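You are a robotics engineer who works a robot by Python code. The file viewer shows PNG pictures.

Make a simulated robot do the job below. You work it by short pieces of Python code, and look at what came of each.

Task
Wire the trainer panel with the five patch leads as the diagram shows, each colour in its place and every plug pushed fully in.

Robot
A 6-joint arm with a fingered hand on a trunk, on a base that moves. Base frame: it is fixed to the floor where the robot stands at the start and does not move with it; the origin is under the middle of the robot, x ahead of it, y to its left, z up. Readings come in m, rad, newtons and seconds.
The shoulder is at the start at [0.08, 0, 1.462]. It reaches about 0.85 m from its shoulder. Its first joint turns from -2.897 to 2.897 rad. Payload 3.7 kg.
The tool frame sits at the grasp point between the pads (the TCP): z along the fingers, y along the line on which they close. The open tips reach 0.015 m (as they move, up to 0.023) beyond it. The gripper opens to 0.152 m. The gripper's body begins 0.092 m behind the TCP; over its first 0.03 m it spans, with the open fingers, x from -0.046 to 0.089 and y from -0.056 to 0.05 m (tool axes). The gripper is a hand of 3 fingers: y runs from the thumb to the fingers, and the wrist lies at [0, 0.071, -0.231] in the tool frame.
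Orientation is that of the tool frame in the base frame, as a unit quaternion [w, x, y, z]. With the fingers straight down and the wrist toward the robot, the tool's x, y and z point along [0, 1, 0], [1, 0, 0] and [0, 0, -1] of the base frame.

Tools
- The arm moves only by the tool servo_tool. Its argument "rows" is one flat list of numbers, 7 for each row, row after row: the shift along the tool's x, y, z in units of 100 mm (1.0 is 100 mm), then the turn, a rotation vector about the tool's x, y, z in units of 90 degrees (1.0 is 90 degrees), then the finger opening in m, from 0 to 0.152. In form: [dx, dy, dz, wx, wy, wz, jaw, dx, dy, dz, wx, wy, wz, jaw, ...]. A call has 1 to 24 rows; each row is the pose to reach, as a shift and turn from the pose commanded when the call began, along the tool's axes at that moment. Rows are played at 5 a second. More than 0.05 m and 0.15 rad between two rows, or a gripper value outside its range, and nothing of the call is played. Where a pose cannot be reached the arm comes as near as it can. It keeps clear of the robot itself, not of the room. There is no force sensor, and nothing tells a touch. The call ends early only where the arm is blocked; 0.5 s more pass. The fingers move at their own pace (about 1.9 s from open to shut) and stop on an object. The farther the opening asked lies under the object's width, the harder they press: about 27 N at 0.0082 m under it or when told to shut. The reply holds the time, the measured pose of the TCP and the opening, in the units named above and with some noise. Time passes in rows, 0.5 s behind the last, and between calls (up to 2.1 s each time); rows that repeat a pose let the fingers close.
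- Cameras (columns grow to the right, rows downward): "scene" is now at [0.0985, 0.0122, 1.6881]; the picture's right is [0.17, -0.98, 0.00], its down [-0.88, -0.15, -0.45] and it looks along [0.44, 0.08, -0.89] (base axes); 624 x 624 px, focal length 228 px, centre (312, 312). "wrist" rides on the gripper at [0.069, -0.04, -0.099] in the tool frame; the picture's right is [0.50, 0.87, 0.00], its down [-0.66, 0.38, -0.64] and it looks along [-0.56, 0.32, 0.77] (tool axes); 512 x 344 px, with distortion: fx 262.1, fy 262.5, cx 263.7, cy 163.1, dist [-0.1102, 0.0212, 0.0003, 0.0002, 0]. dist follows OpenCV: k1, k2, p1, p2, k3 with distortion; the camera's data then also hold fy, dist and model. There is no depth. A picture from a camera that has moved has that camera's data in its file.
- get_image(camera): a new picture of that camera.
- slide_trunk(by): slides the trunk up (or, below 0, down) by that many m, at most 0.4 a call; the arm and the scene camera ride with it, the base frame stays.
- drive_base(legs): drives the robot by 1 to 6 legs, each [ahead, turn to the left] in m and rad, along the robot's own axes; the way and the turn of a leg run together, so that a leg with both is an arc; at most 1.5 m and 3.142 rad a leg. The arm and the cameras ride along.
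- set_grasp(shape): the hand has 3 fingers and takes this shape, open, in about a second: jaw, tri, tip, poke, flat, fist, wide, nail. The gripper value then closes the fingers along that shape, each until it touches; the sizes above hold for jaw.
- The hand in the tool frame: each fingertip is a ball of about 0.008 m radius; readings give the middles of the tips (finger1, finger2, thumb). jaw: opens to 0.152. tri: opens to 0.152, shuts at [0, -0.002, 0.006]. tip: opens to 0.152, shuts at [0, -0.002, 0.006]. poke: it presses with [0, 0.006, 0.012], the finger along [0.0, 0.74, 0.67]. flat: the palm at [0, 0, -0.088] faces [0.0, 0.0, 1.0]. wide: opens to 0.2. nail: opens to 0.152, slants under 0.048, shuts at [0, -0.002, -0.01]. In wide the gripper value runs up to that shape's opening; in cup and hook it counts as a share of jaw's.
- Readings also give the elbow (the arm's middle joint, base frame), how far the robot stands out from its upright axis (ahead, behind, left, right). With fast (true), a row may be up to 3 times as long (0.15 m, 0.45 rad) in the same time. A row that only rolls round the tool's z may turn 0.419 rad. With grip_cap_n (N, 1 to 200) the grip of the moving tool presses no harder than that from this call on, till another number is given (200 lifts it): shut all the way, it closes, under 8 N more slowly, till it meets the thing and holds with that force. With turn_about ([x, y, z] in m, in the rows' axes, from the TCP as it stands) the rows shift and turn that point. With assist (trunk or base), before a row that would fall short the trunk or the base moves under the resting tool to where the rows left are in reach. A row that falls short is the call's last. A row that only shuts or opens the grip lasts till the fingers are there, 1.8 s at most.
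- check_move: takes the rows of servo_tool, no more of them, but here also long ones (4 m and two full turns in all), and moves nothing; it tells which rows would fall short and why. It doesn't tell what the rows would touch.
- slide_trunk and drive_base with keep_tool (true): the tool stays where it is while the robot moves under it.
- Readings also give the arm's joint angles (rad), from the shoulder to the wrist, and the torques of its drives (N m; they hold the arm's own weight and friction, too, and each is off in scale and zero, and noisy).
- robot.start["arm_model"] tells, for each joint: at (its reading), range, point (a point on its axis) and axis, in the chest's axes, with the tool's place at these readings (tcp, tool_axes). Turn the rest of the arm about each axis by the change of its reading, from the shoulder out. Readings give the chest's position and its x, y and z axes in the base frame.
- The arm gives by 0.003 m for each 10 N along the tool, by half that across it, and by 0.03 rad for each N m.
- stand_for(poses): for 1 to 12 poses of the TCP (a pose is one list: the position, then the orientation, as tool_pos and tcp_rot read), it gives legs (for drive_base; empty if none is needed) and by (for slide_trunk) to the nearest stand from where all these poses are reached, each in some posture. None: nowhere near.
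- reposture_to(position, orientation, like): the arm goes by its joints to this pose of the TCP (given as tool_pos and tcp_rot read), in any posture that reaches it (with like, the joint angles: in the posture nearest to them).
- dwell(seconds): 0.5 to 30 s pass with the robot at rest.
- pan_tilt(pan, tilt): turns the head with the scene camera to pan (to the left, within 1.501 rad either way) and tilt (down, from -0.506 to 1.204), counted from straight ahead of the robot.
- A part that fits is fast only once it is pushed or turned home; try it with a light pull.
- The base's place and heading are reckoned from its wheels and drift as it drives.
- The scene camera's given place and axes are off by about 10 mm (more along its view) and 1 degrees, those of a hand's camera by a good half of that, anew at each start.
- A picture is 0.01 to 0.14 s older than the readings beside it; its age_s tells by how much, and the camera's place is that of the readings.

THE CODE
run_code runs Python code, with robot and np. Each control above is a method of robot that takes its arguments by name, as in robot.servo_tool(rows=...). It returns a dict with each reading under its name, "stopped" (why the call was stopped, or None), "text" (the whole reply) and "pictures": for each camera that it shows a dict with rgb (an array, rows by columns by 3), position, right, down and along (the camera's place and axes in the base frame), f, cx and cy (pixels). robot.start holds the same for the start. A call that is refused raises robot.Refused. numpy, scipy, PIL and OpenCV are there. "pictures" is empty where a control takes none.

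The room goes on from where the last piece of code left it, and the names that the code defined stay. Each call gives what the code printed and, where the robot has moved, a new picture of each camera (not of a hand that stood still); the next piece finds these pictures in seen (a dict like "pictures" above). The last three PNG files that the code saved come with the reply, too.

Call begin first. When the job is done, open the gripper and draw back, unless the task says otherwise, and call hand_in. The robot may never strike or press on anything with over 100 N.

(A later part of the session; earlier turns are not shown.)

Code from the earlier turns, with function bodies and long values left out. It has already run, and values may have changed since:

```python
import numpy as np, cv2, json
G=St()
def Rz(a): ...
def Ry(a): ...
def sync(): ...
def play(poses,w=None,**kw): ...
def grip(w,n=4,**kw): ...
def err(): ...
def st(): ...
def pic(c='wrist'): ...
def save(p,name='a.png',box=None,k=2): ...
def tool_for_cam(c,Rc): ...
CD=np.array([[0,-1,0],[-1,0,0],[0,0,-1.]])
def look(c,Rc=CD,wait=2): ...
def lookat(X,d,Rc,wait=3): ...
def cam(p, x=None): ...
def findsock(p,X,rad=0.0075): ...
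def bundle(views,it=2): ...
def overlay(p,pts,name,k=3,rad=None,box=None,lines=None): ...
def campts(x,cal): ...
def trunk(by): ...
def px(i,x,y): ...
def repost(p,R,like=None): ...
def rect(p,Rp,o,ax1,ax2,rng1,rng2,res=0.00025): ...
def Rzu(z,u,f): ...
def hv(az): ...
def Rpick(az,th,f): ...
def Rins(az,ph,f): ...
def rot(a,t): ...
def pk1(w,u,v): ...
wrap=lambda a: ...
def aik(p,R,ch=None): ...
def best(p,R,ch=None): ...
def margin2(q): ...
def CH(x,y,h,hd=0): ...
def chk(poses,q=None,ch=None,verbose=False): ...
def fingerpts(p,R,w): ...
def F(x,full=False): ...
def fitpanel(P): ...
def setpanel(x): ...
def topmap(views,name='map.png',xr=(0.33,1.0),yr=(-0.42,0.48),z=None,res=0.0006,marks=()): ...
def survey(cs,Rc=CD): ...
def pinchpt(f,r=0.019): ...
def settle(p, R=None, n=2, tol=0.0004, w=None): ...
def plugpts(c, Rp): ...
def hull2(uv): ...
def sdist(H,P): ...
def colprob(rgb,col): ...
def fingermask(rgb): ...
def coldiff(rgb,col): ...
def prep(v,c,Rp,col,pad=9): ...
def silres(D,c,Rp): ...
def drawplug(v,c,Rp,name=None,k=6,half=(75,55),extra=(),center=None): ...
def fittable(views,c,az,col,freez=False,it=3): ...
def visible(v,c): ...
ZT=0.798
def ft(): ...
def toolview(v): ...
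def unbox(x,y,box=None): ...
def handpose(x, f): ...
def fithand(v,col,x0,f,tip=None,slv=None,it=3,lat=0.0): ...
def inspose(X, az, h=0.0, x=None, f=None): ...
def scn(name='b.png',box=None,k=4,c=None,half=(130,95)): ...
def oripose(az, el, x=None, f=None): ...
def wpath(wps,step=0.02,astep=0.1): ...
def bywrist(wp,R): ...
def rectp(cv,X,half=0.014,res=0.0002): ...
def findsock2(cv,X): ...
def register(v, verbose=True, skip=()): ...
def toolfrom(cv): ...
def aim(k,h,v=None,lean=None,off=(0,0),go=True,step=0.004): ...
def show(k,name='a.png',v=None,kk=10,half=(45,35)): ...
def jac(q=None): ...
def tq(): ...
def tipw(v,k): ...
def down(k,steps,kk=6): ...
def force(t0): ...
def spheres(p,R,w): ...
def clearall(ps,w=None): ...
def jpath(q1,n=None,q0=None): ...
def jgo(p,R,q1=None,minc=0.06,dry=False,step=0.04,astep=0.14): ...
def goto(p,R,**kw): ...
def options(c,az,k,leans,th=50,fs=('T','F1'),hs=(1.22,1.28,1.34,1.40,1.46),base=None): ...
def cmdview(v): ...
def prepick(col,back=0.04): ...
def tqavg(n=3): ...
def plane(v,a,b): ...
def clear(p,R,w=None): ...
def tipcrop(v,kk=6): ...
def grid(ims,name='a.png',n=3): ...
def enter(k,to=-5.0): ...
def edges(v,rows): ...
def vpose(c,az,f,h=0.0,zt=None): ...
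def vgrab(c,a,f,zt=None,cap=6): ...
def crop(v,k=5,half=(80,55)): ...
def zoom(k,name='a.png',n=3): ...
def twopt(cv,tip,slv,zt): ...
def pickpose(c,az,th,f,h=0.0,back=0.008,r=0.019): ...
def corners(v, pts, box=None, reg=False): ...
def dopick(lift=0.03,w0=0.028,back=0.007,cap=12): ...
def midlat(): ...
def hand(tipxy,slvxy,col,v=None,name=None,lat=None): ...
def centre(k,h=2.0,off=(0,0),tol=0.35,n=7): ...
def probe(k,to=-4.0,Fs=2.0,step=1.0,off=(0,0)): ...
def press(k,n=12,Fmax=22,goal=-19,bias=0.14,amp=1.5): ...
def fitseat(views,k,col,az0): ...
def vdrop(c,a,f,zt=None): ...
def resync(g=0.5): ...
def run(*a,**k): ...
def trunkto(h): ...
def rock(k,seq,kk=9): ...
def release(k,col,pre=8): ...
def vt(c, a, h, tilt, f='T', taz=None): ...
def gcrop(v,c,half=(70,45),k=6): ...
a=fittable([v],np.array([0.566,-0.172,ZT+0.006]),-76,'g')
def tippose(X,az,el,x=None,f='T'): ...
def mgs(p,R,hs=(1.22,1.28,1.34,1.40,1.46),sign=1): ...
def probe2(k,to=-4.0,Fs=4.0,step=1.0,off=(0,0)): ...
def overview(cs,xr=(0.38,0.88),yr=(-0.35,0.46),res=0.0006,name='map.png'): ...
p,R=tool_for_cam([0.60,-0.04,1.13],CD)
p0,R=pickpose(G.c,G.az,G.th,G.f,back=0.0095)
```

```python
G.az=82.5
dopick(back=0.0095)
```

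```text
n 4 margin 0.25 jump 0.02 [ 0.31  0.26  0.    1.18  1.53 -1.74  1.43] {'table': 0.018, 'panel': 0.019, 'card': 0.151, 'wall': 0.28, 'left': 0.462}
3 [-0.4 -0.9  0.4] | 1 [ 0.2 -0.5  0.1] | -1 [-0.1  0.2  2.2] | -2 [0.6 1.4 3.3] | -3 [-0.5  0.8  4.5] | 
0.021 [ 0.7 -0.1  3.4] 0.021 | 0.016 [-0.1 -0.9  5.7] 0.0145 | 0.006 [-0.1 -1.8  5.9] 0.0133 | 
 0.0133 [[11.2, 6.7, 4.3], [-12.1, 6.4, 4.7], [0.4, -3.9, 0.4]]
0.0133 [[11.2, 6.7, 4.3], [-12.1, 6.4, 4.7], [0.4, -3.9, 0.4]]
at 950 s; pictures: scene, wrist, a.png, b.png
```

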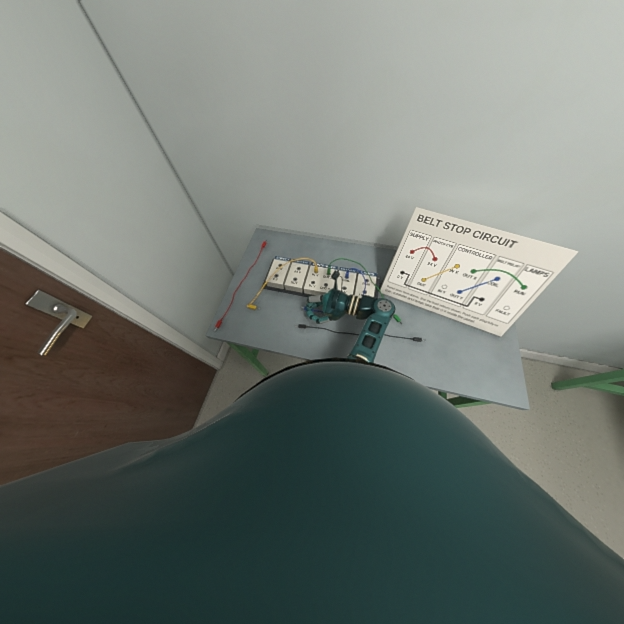

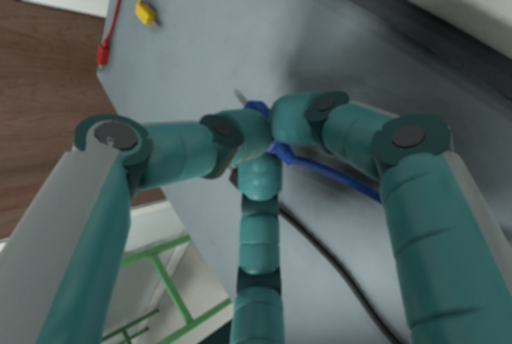

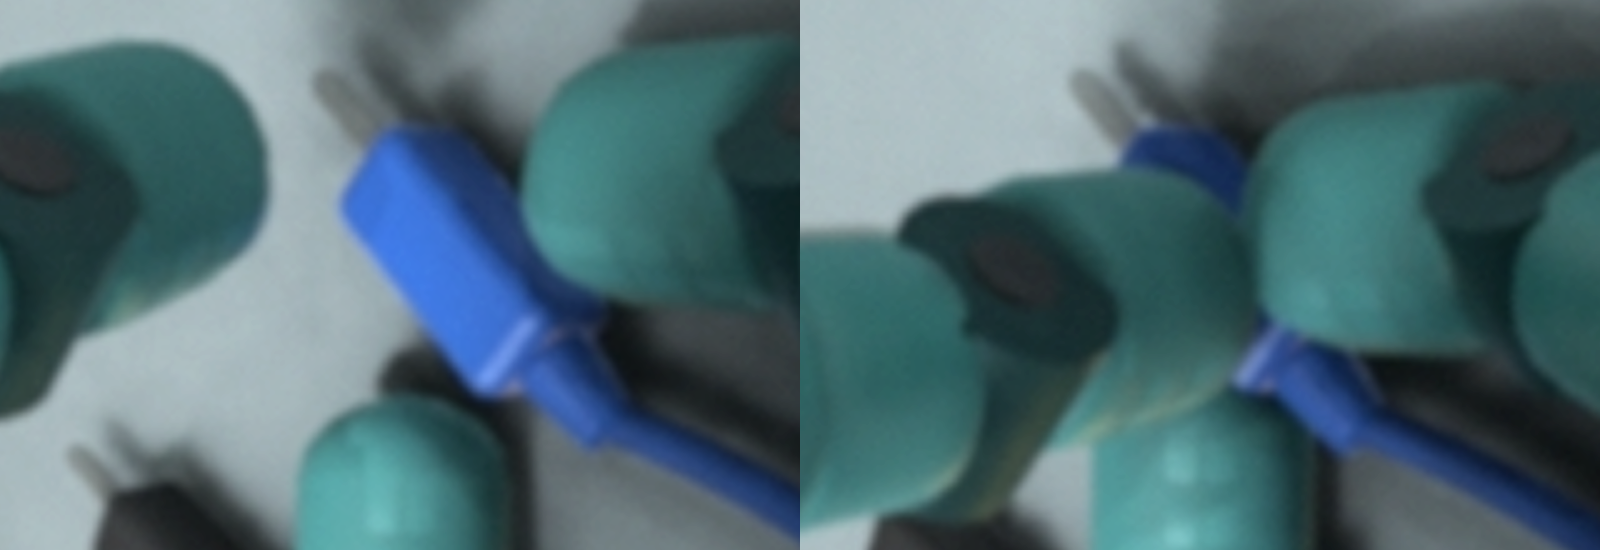

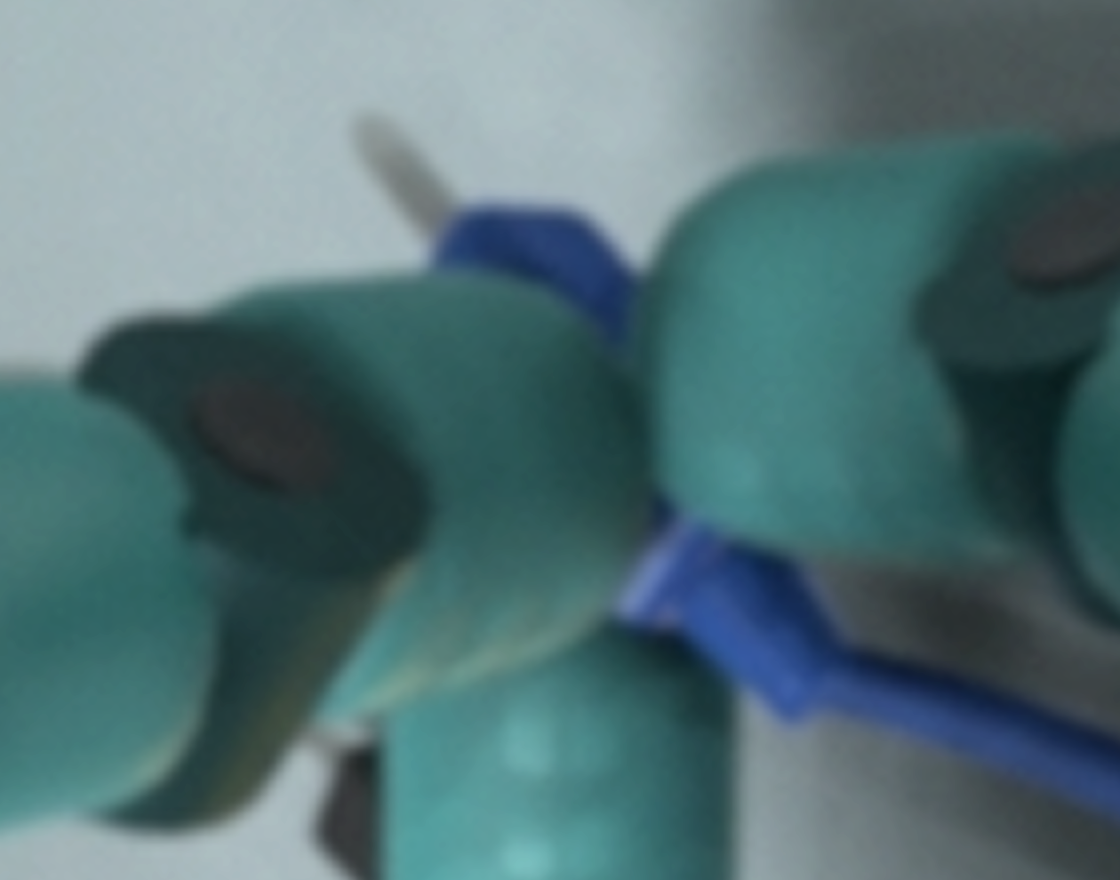

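```python
hand((378,140),(822,685),'b',name='a.png')
G.lean=182;k='OUTY'
run([tippose((0.56,0.15,0.875),82,0)],step=0.012,minc=0.01)
trunkto(1.455)
w=[tippose((0.56,0.15,0.885),92,30),tippose((0.575,0.13,0.885),112,55),tippose((0.61,0.10,0.89),138,75),tippose((0.64,0.08,0.885),165,90),tippose((0.665,0.068,0.875),G.lean,90)]
run(w,step=0.012,astep=0.08,minc=0.01)
print(G.r['width'],ft());G.v=pic();save(crop(G.v,k=8,half=(70,55)),'b.png',k=1)
```

```text
in hand [ 0.4 -2.  17.  40.4  0.2  0.3] [236.8125  92.0625] [292.3125 160.1875] lat 0.31
n 4 margin 0.27 jump 0.07 [ 0.3   0.18  0.    1.46  1.57 -1.73  1.63] {'table': 0.038, 'panel': 0.034, 'card': 0.163, 'wall': 0.284, 'left': 0.463}
trunk 1.4533 margin 0.28 [-0.1  0.3 -1.6]
n 33 margin 0.1 jump 0.18 [-0.17  0.25  0.    1.47  0.   -1.71  0.13] {'table': 0.071, 'panel': 0.046, 'card': 0.193, 'wall': 0.266, 'left': 0.363}
0.0132 [[11.2, 6.7, 4.3], [-12.1, 6.4, 4.7], [0.4, -3.9, 0.4]]
at 962 s; pictures: scene, wrist, a.png, b.png
```

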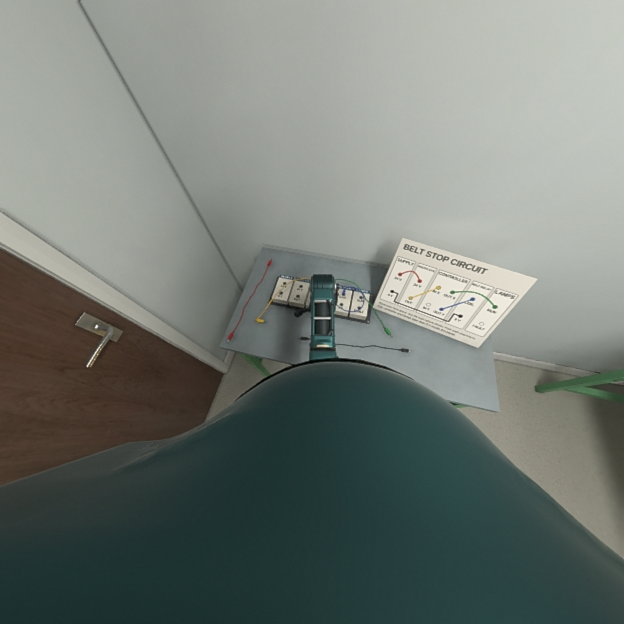

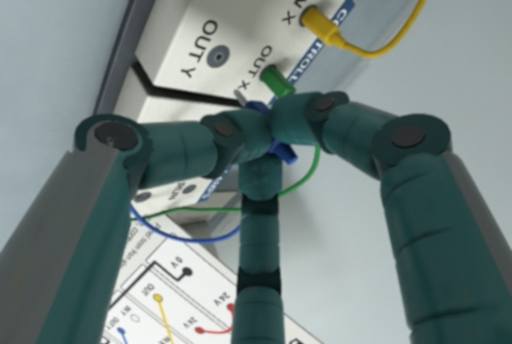

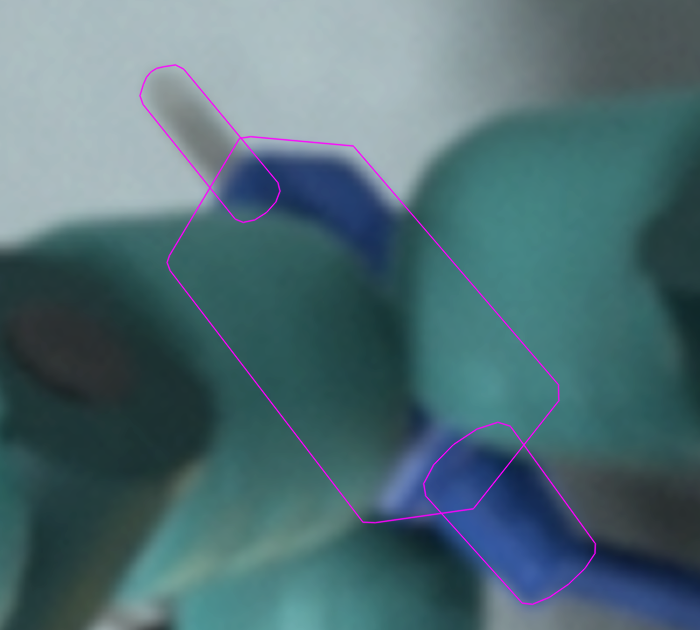

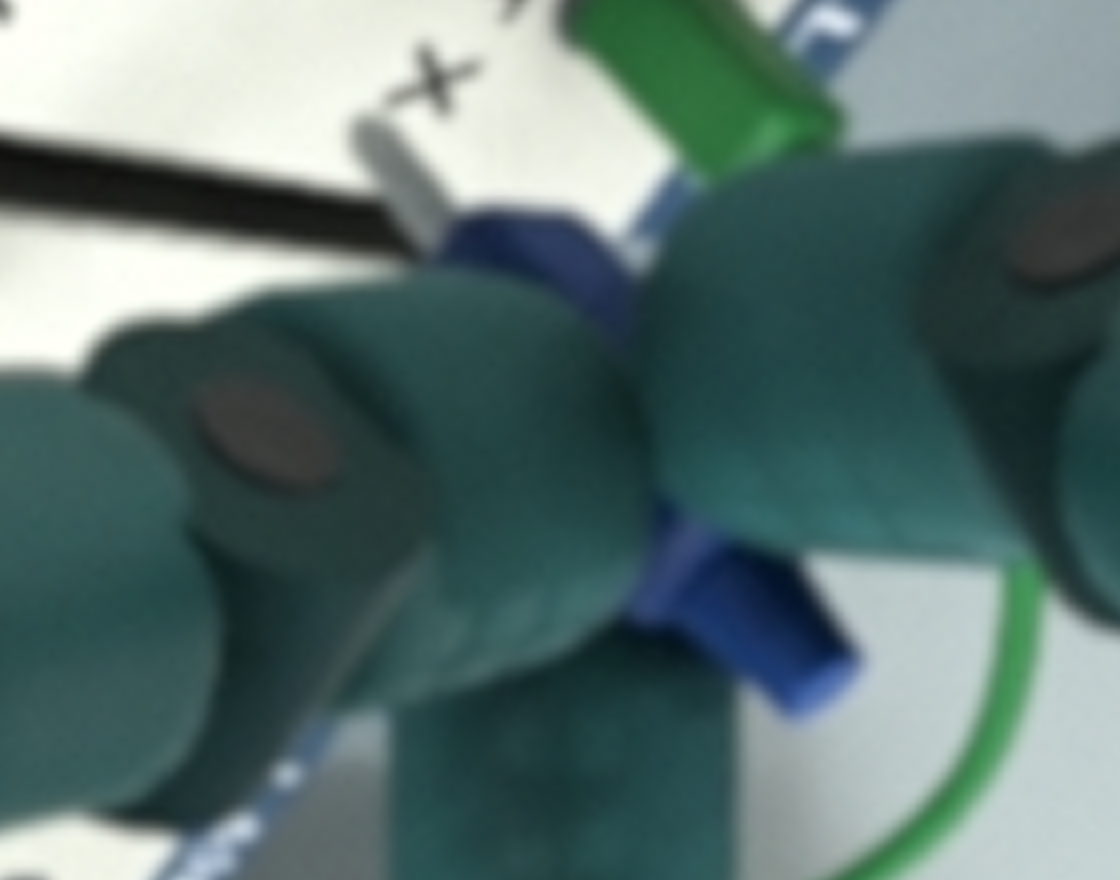

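```python
hand((377,143),(826,686),'k')
aim(k,0.016);aim(k,0.008);aim(k,0.004);centre(k,n=4);G.t0=tqavg(2);probe2(k);zoom(k,'b.png',2)
```

```text
in hand [ 0.4 -2.1 17.  40.8  0.4 -0. ] [236.6875  92.4375] [292.8125 160.3125] lat 0.31
reg [('OUTY', 72, 7.8), ('RUN', 44, 7.6), ('FAULT', 47, 7.5)] [-0.55  0.59 -0.3  -0.18 -0.51  0.68] res 0.8
tip now [-9.29 -0.58 33.51] axis [-0.005 -0.006 -1.   ]
reg [('OUTY', 72, 7.9), ('FAULT', 39, 7.4)] [-0.05  1.51 -0.34  1.39  0.41  0.21] res 0.1
tip now [ 0.17  0.02 16.55] axis [-0.005 -0.004 -1.   ]
reg [('OUTY', 72, 7.8), ('RUN', 34, 7.4), ('FAULT', 50, 7.6)] [-0.04  1.22  0.14  0.31 -0.25  0.41] res 0.6
tip now [1.33 0.19 8.2 ] axis [-0.005 -0.005 -1.   ]
c [0.  0.1 4.5] c [-1.1  0.   2.2] c [ 0.2 -0.7  2.3] c [0.1 0.6 2.5] 
[-0.6 -0.4  2.4] [ 0.3  0.3 -0.5]
[ 0.2 -0.3  1.7] [-0.3  0.1  1.2]
[-0.1 -0.2  0.4] [ 1.   0.1 -1.7]
[ 0.2 -0.2 -0.7] [ 1.   0.  -2.3]
[ 0.2 -0.1 -1.8] [ 1.   0.2 -2.4]
[ 0.1 -0.2 -3. ] [-0.8  0.1  2. ]
[-0.8 -0.3 -3.6] [ 0.5 -0.1  0.6]
[-0.1  0.6 -3.9] [-0.7 -0.6  3.3]
[-0.1  0.5 -4.9] [-0.2 -0.2  3.9]
camera dir [-0.7   0.4   0.59] plan: up=+x, left=+y, 30px/mm
at 974 s; pictures: scene, wrist, a.png, b.png
```

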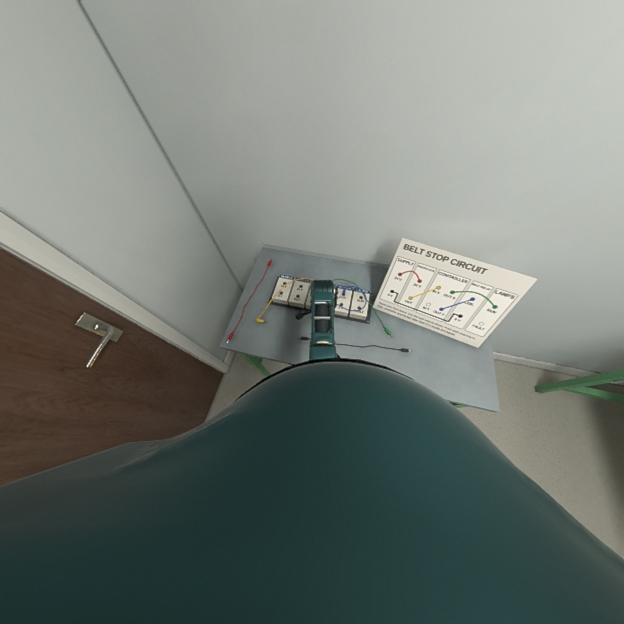

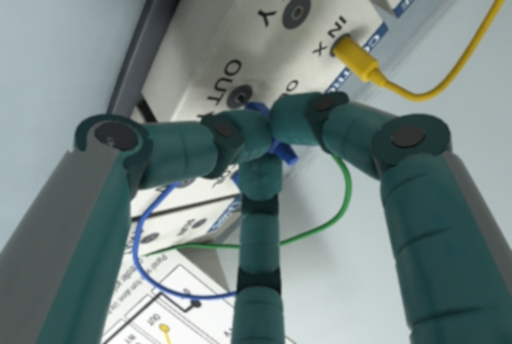

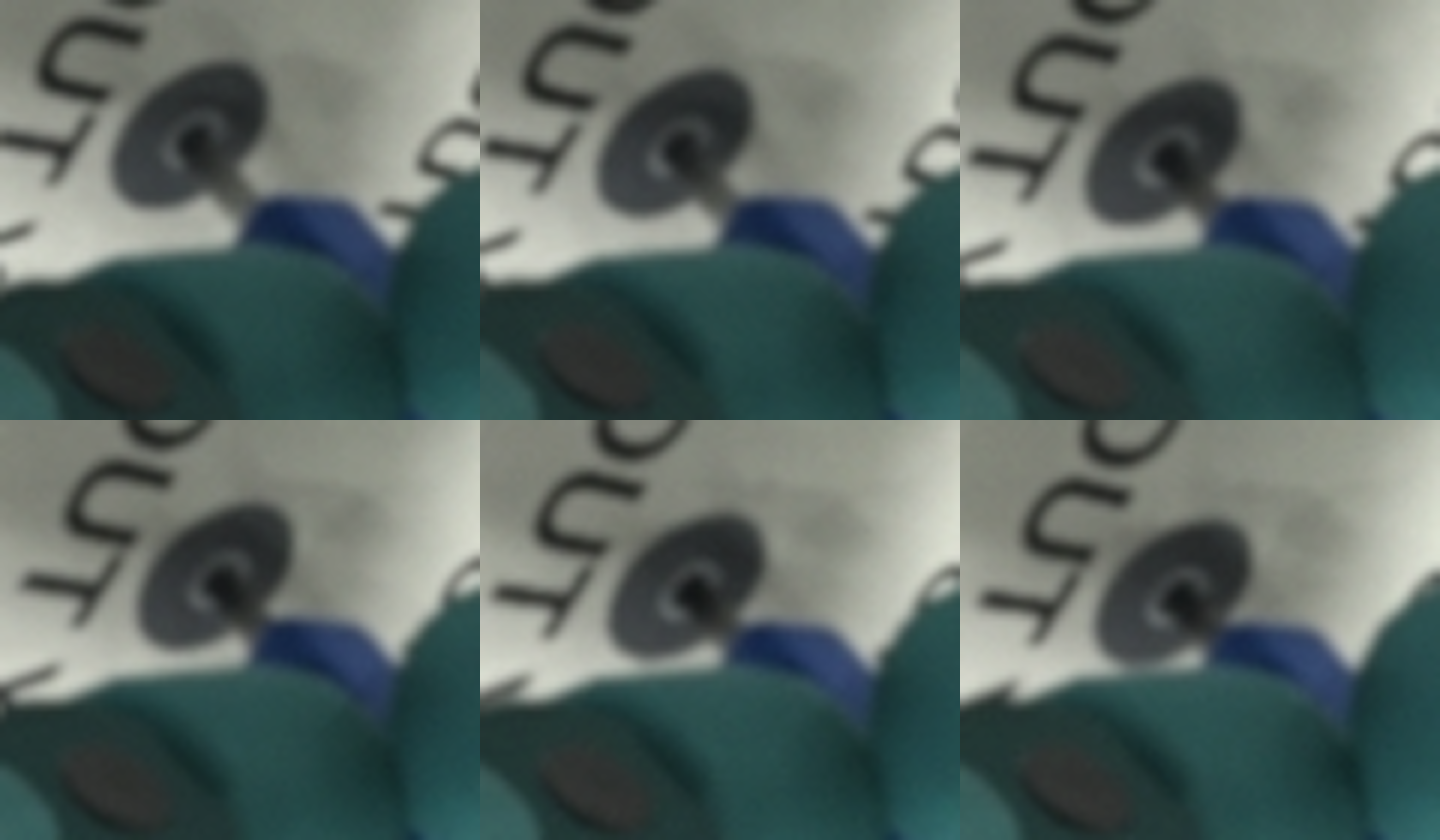

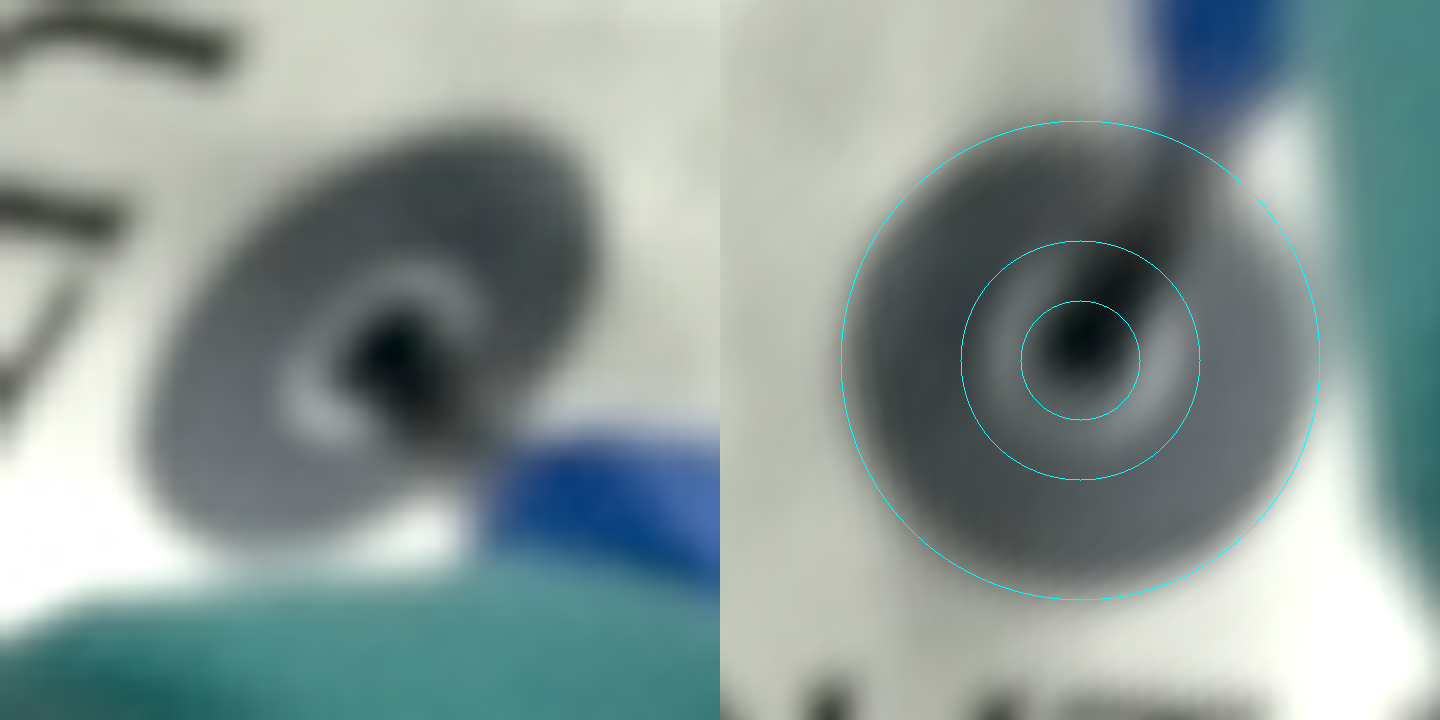

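```python
press(k,4,Fmax=14);grip(G.w,2,grip_cap_n=19);press(k,14,Fmax=22,goal=-15.3)
```

```text
0 [-0.1  0.5 -4.9] [-0.2 -0.2  3.9] 0.0132
1 [-0.4  0.5 -6.9] [-0.8 -0.4  4.5] 0.0132
2 [-0.1  0.5 -8.4] [-0.8 -0.4  5.4] 0.0132
3 [ 0.3 -0.3 -9.3] [-1.6 -0.6  9.2] 0.0128
[[12.5, 6.5, 5.7], [-10.9, 7.0, 5.0], [-0.1, -4.9, -0.1]]
0 [  0.3  -0.1 -10.4] [-1.4 -0.4  9.9] 0.0123
1 [  0.1   0.  -10.9] [-3.2 -0.6 14.2] 0.012
2 [  1.8  -0.1 -14.7] [-2.4 -0.6 10.7] 0.012
3 [  0.5   0.2 -15.4] [-0.6 -1.8 10.1] 0.0119
[[10.9, 6.0, 4.8], [-11.3, 5.5, 5.1], [-0.2, -0.3, -0.5]]
at 980 s; pictures: scene, wrist, a.png
```

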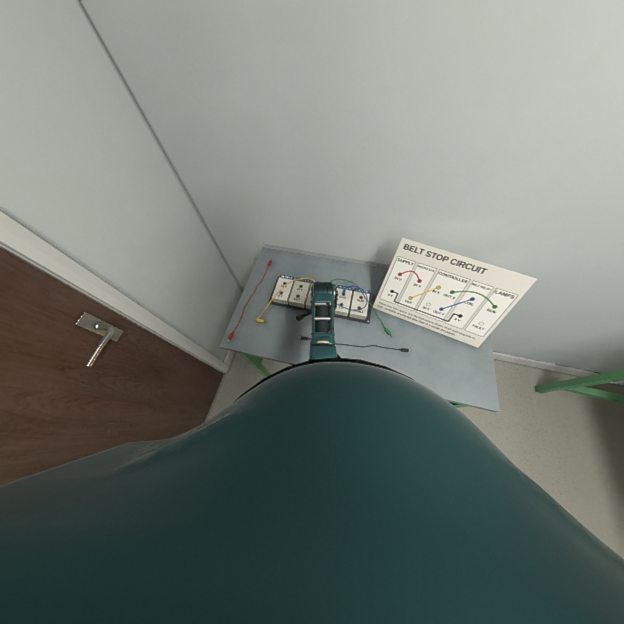

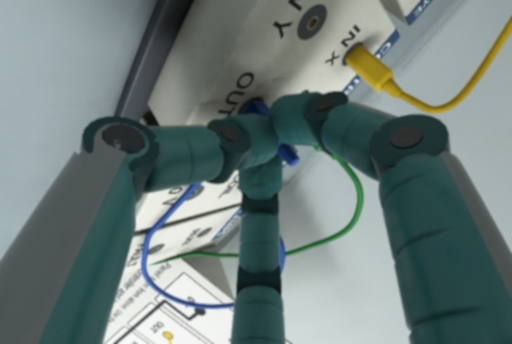

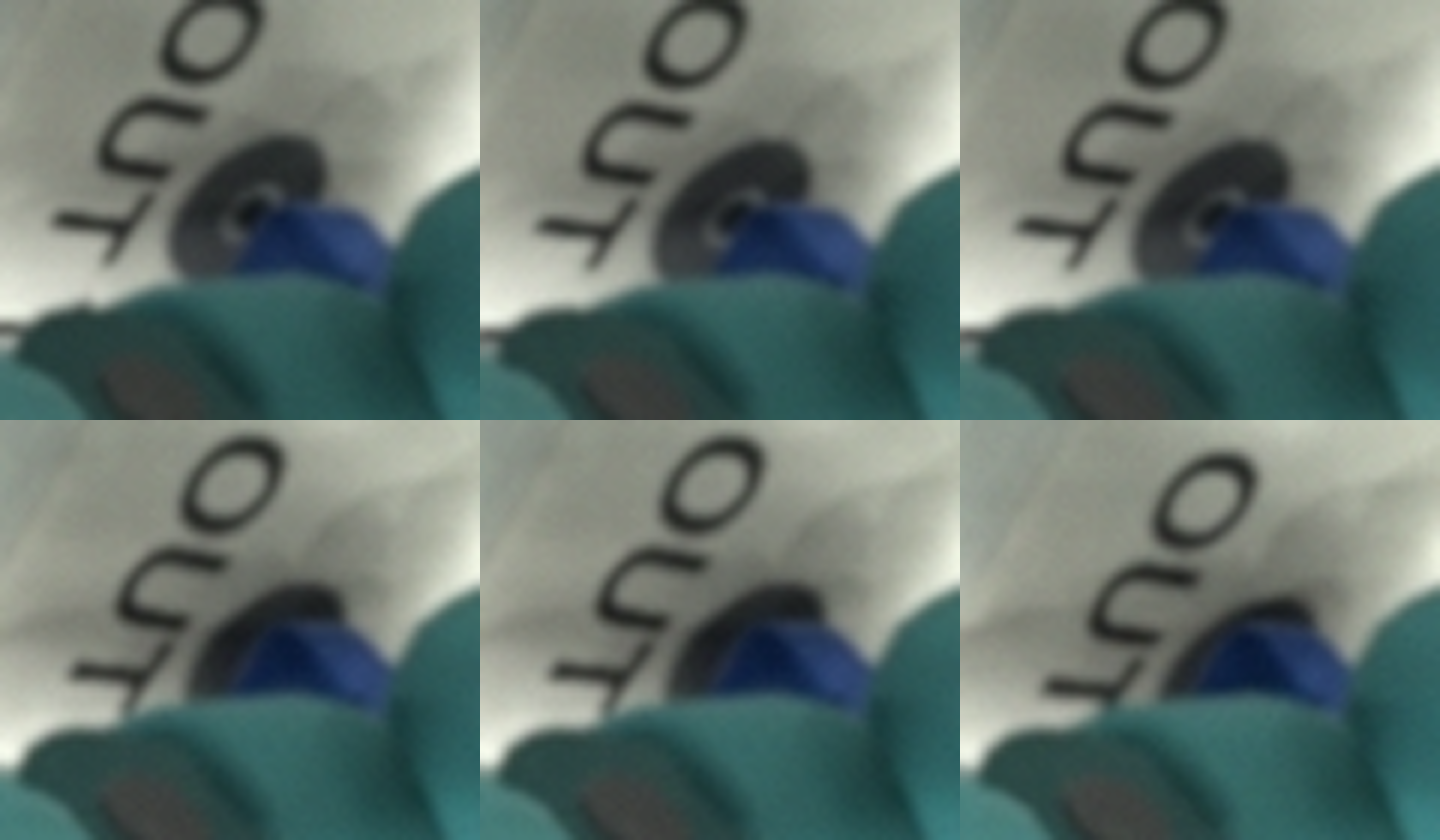

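```python
rock(k,[(0,0,-1.5),(0,0,-3),(1,0,-4),(0,1,-4.5),(-1,0,-4.5),(0,-1,-4.5),(0,0,-3.5)])
```

```text
(0, 0, -1.5) [  0.1  -0.1 -15.4] [-4.4 -0.8 16.1]
(0, 0, -3) [  0.1  -0.1 -15.4] [-2.4 -0.8 13.7]
(1, 0, -4) [  1.1  -0.2 -16.1] [-3.7 -0.9 19.4]
(0, 1, -4.5) [  1.2  -0.2 -16.2] [-4.4 -2.  20.2]
(-1, 0, -4.5) [  1.1  -0.3 -16.2] [-4.  -1.  21.5]
(0, -1, -4.5) [  1.1  -0.4 -16.3] [-5.1 -0.1 21.4]
(0, 0, -3.5) [  1.1  -0.4 -16.2] [-2.9 -0.2 16.5]
at 983 s; pictures: scene, wrist, a.png
```

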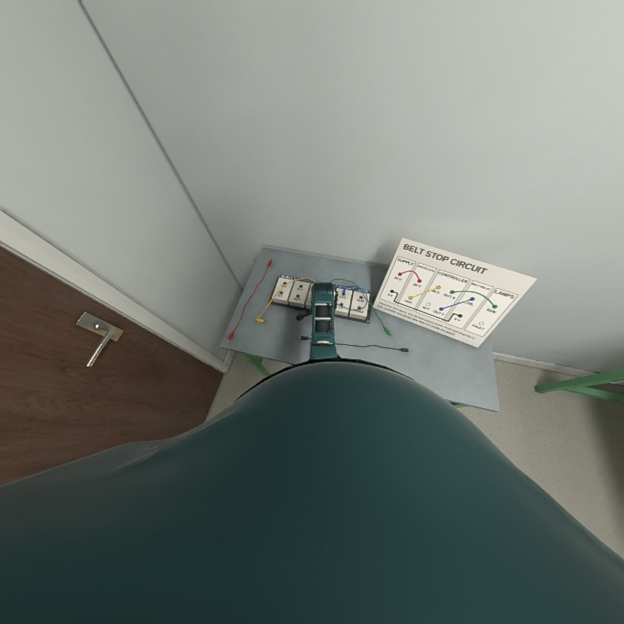

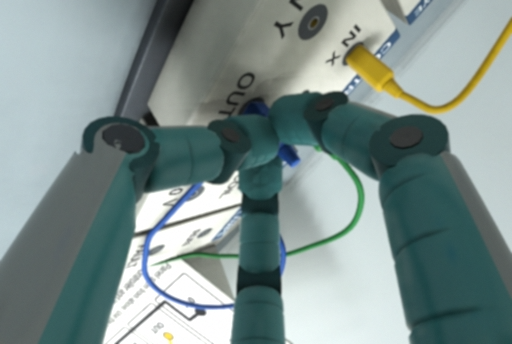

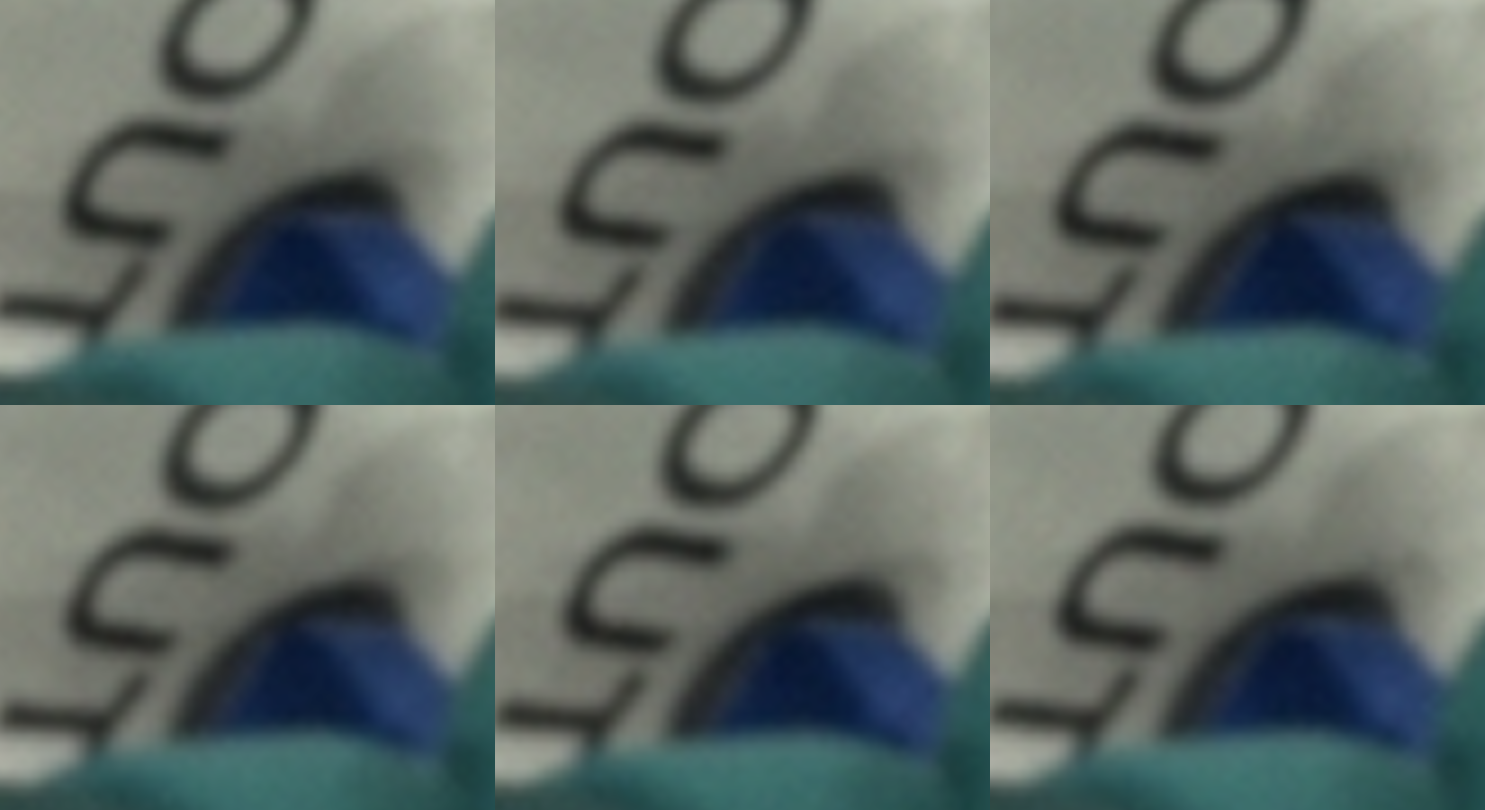

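```python
release(k,'b')
```

```text
unloaded [  0.3  -0.5 -15.3] [ 1.1 -0.2  8.9] [[10.9, 6.0, 4.8], [-11.3, 5.5, 5.1], [-0.2, -0.3, -0.5]]
cap6 [ -0.1  -0.5 -15. ] [-1.5 -0.6 12.3] [[11.6, 7.6, 6.5], [-11.7, 6.5, 6.5], [0.4, -5.6, 1.3]]
cap2 [ -0.9  -0.6 -17.1] [ 0.5 -0.1  4.8] [[11.1, 6.9, 7.0], [-11.7, 6.5, 6.5], [-0.3, -9.9, 5.5]]
open [  0.1  -0.7 -14.3] [ 0.8 -0.1  5.7] [[18.5, 10.2, 6.1], [-16.7, 10.4, 6.2], [-0.2, -17.0, 4.3]]
up [-1.5 -0.9 -2.7] [ 0.8  0.1 -1. ] [[18.3, 11.5, 6.2], [-18.8, 10.2, 6.5], [-0.1, -25.4, 7.6]]
back [-15.6  -1.8  16.2] [0.1 0.2 0.4] [[21.8, 13.3, 7.0], [-22.1, 12.9, 5.9], [-0.2, -26.4, 5.8]]
seat fit: gap mm 0.9 [  0.   -0.    0.9 181.9  -0.3  -0.1]
at 991 s; pictures: scene, wrist, b.png, a.png
```

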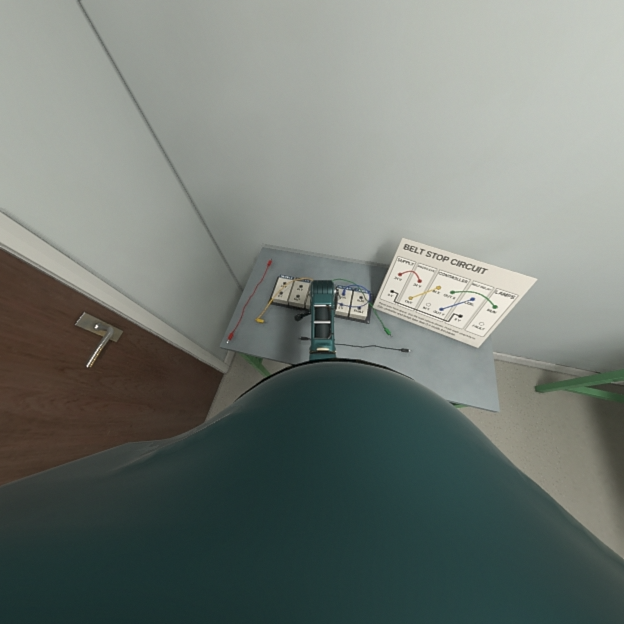

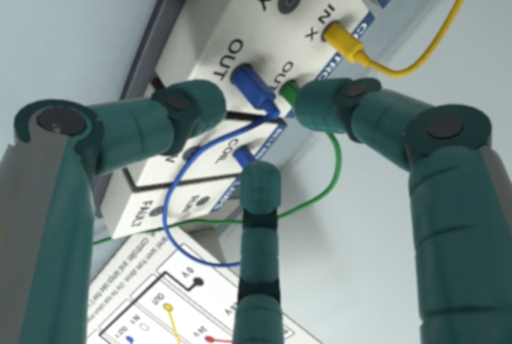

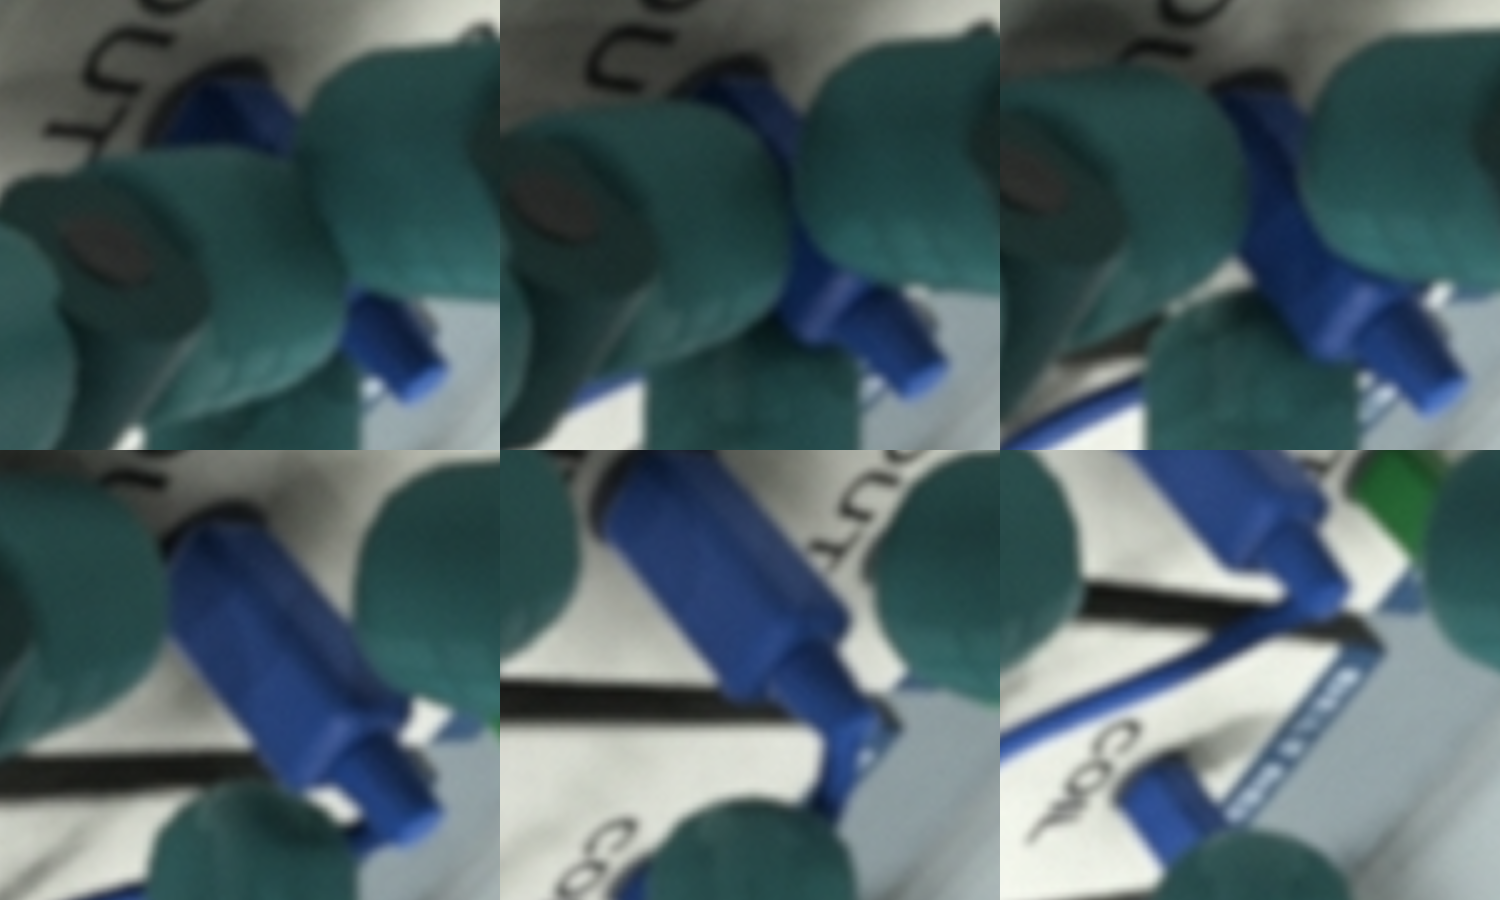

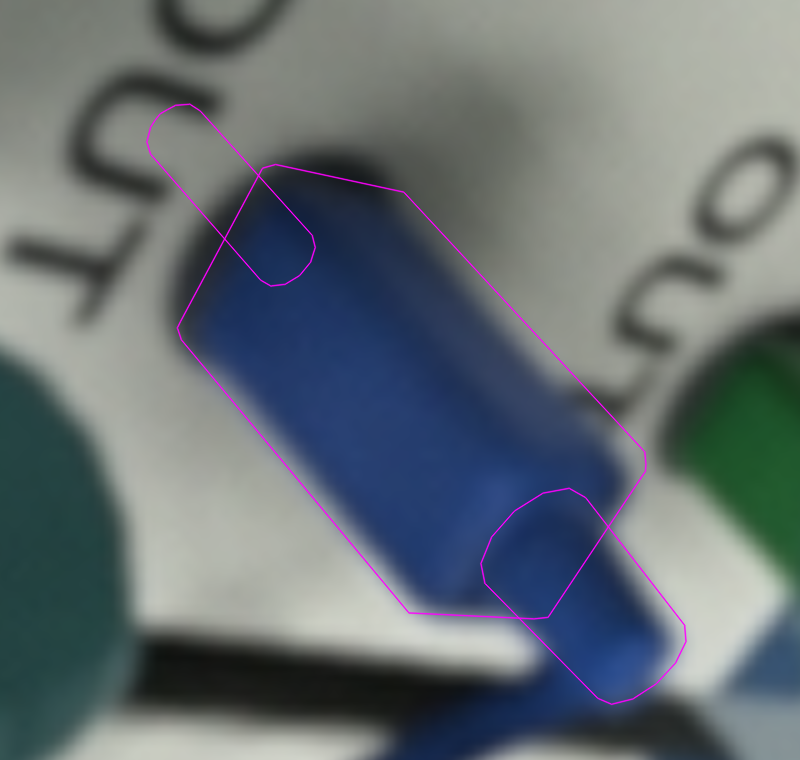

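```python
def away(c=(0.63,-0.04,1.14),**kw):
    l=hv(G.lean);run([(G.p+0.03*l+[0,0,0.03],G.R),(G.p+0.05*l+[0,0,0.05],G.R)],step=0.012,minc=0.0)
    p,R=tool_for_cam(c,CD);jgo(p,R,minc=0.03);return overview([c],**kw)
vs=away(xr=(0.42,0.86),yr=(-0.33,0.25),res=0.0005)
```

```text
n 7 margin 0.12 jump 0.06 [-0.19  0.09  0.    1.8   0.   -1.89  0.15] {'table': 0.071, 'panel': 0.032, 'card': 0.19, 'wall': 0.275, 'left': 0.437}
jgo n 28 {'table': 0.115, 'panel': 0.088, 'card': 0.16, 'wall': 0.272, 'left': 0.439} box [ 0.6  -0.04  0.95] [0.63 0.06 1.01] [ 0.35  0.    0.    1.9   0.98 -1.21  1.49]
at 1003 s; pictures: scene, wrist, map.png
```

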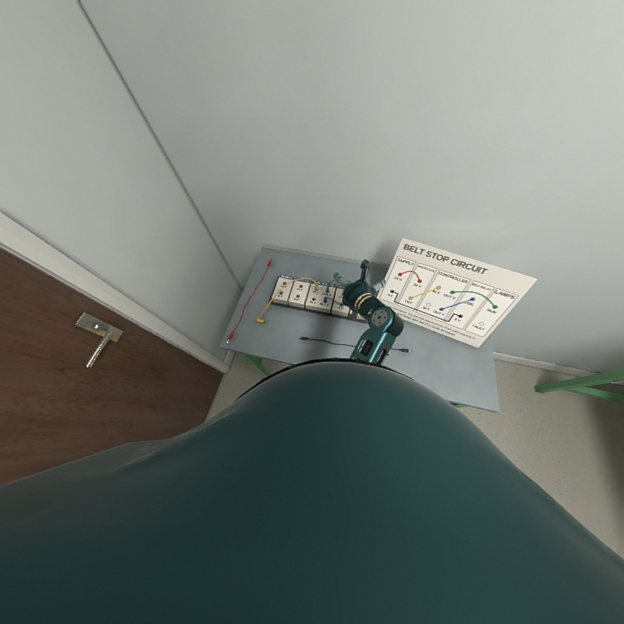

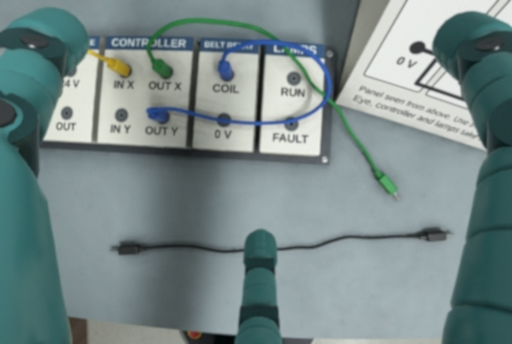

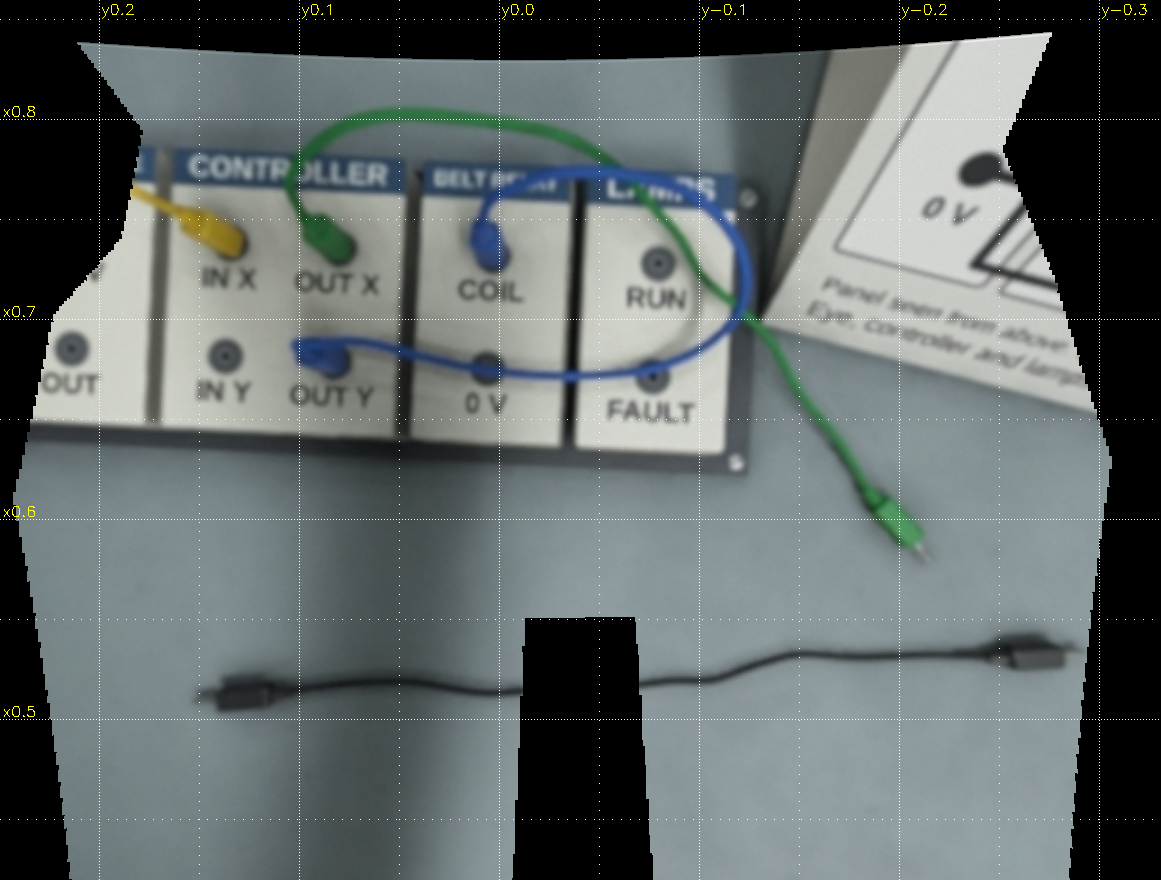

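```python
G.c=np.array([0.598,-0.199,ZT+0.006]);G.az=-130
grip(0.04,7)
p,R=vpose(G.c,G.az,'T',0.04);print(clear(*vpose(G.c,G.az,'T',0.0),0.034),mgs(*vpose(G.c,G.az,'T',0.0)),mgs(*vpose(G.c,-90,'T',0.0)))
run([(p+[-0.01,0,0.09],R),(p,R)],step=0.02,minc=0.02)
G.v=pic();a=fittable([G.v],G.c,G.az,'g');print(a)
drawplug(G.v,a[0],Rz(a[1]),'a.png',half=(90,60))
```

```text
{'table': np.float64(-4.683753385137379e-17), 'panel': np.float64(0.03395443070007979), 'card': np.float64(0.03961649106144582), 'wall': np.float64(0.2872081334039144), 'left': np.float64(0.6986948594187099)} [(0.1, 1.8, -2.9), (0.14, 1.7, -2.9), (0.19, 1.5, -2.8), (0.25, 1.3, -2.8), (0.35, 1.0, -2.6)] [(0.28, 1.8, 2.7), (0.34, 1.7, 2.7), (0.42, 1.5, 2.6), (0.51, 1.3, 2.5), (0.67, 0.9, 2.3)]
n 24 margin -0.12 jump 6.2 [ 0.4   0.29  0.    1.23 -0.26 -0.86 -2.74] {'table': 0.04, 'panel': 0.057, 'card': 0.058, 'wall': 0.276, 'left': 0.584}
Traceback (most recent call last):
  File "code149", line 5, in <module>
    run([(p+[-0.01,0,0.09],R),(p,R)],step=0.02,minc=0.02)
    ~~~^^^^^^^^^^^^^^^^^^^^^^^^^^^^^^^^^^^^^^^^^^^^^^^^^^
  File "code95", line 6, in run
    r=_run(*a,**k)
  File "code55", line 41, in run
    if e or j>0.8 or min(cl.values())<minc: raise Exception('path fails')
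                                            ^^^^^^^^^^^^^^^^^^^^^^^^^^^^^
Exception: path fails
at 1007 s; pictures: scene, wrist
```

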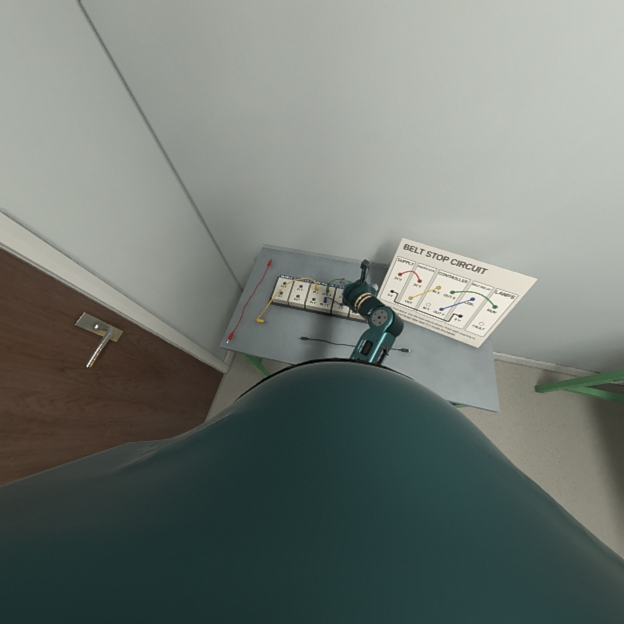

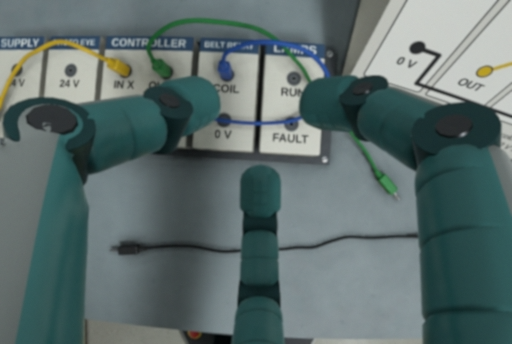

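```python
for f in ('T','F1','F2'):
    for a0 in (-130,50):
        print(f,a0,mgs(*vpose(G.c,a0,f,0.0),hs=(1.40,1.46)),mgs(*vpose(G.c,a0+40,f,0.0),hs=(1.40,1.46)),{k_:round(v_,3) for k_,v_ in clear(*vpose(G.c,a0,f,0.0),0.034).items() if k_ in('card','panel')},{k_:round(v_,3) for k_,v_ in clear(*vpose(G.c,a0+40,f,0.0),0.034).items() if k_ in('card','panel')})
```

```text
T -130 [(0.25, 1.3, -2.8), (0.35, 1.0, -2.6)] [(0.51, 1.3, 2.5), (0.67, 0.9, 2.3)] {'panel': np.float64(0.034), 'card': np.float64(0.04)} {'panel': np.float64(0.07), 'card': np.float64(0.037)}
T 50 [None, None] [None, None] {'panel': np.float64(0.056), 'card': np.float64(0.035)} {'panel': np.float64(0.032), 'card': np.float64(0.037)}
F1 -130 [(0.41, 0.6, 1.1), None] [None, None] {'panel': np.float64(0.034), 'card': np.float64(0.04)} {'panel': np.float64(0.056), 'card': np.float64(0.037)}
F1 50 [(0.63, 0.9, -1.6), None] [(0.72, 1.2, -2.3), (0.78, 0.8, -2.1)] {'panel': np.float64(0.063), 'card': np.float64(0.035)} {'panel': np.float64(0.032), 'card': np.float64(0.037)}
F2 -130 [None, None] [(0.46, 0.8, -1.3), None] {'panel': np.float64(0.034), 'card': np.float64(0.04)} {'panel': np.float64(0.07), 'card': np.float64(0.037)}
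F2 50 [(0.89, 1.1, 2.1), (0.69, 0.7, 1.8)] [(0.55, 0.8, 1.4), None] {'panel': np.float64(0.063), 'card': np.float64(0.032)} {'panel': np.float64(0.032), 'card': np.float64(0.027)}
at 1007 s; pictures: none, as the robot has not moved
```

```python
trunkto(1.39)
p,R=vpose(G.c,50,'F2',0.04)
run([(p+[-0.01,0,0.09],R),(p,R)],step=0.02,minc=0.02)
G.v=pic();a=fittable([G.v],G.c,G.az,'g');print(a)
drawplug(G.v,a[0],Rz(a[1]),'a.png',half=(90,60))
```

```text
trunk 1.3919 margin 0.48 [ 0.8 -1.7 -0.6]
n 15 margin 0.43 jump 0.09 [ 0.57  0.37  0.    1.34  0.56 -1.28  2.18] {'table': 0.04, 'panel': 0.075, 'card': 0.053, 'wall': 0.248, 'left': 0.592}
(array([ 0.5977, -0.1959,  0.804 ]), np.float64(-138.27897849860625), np.float64(0.1681543226328995))
at 1012 s; pictures: scene, wrist, a.png
```

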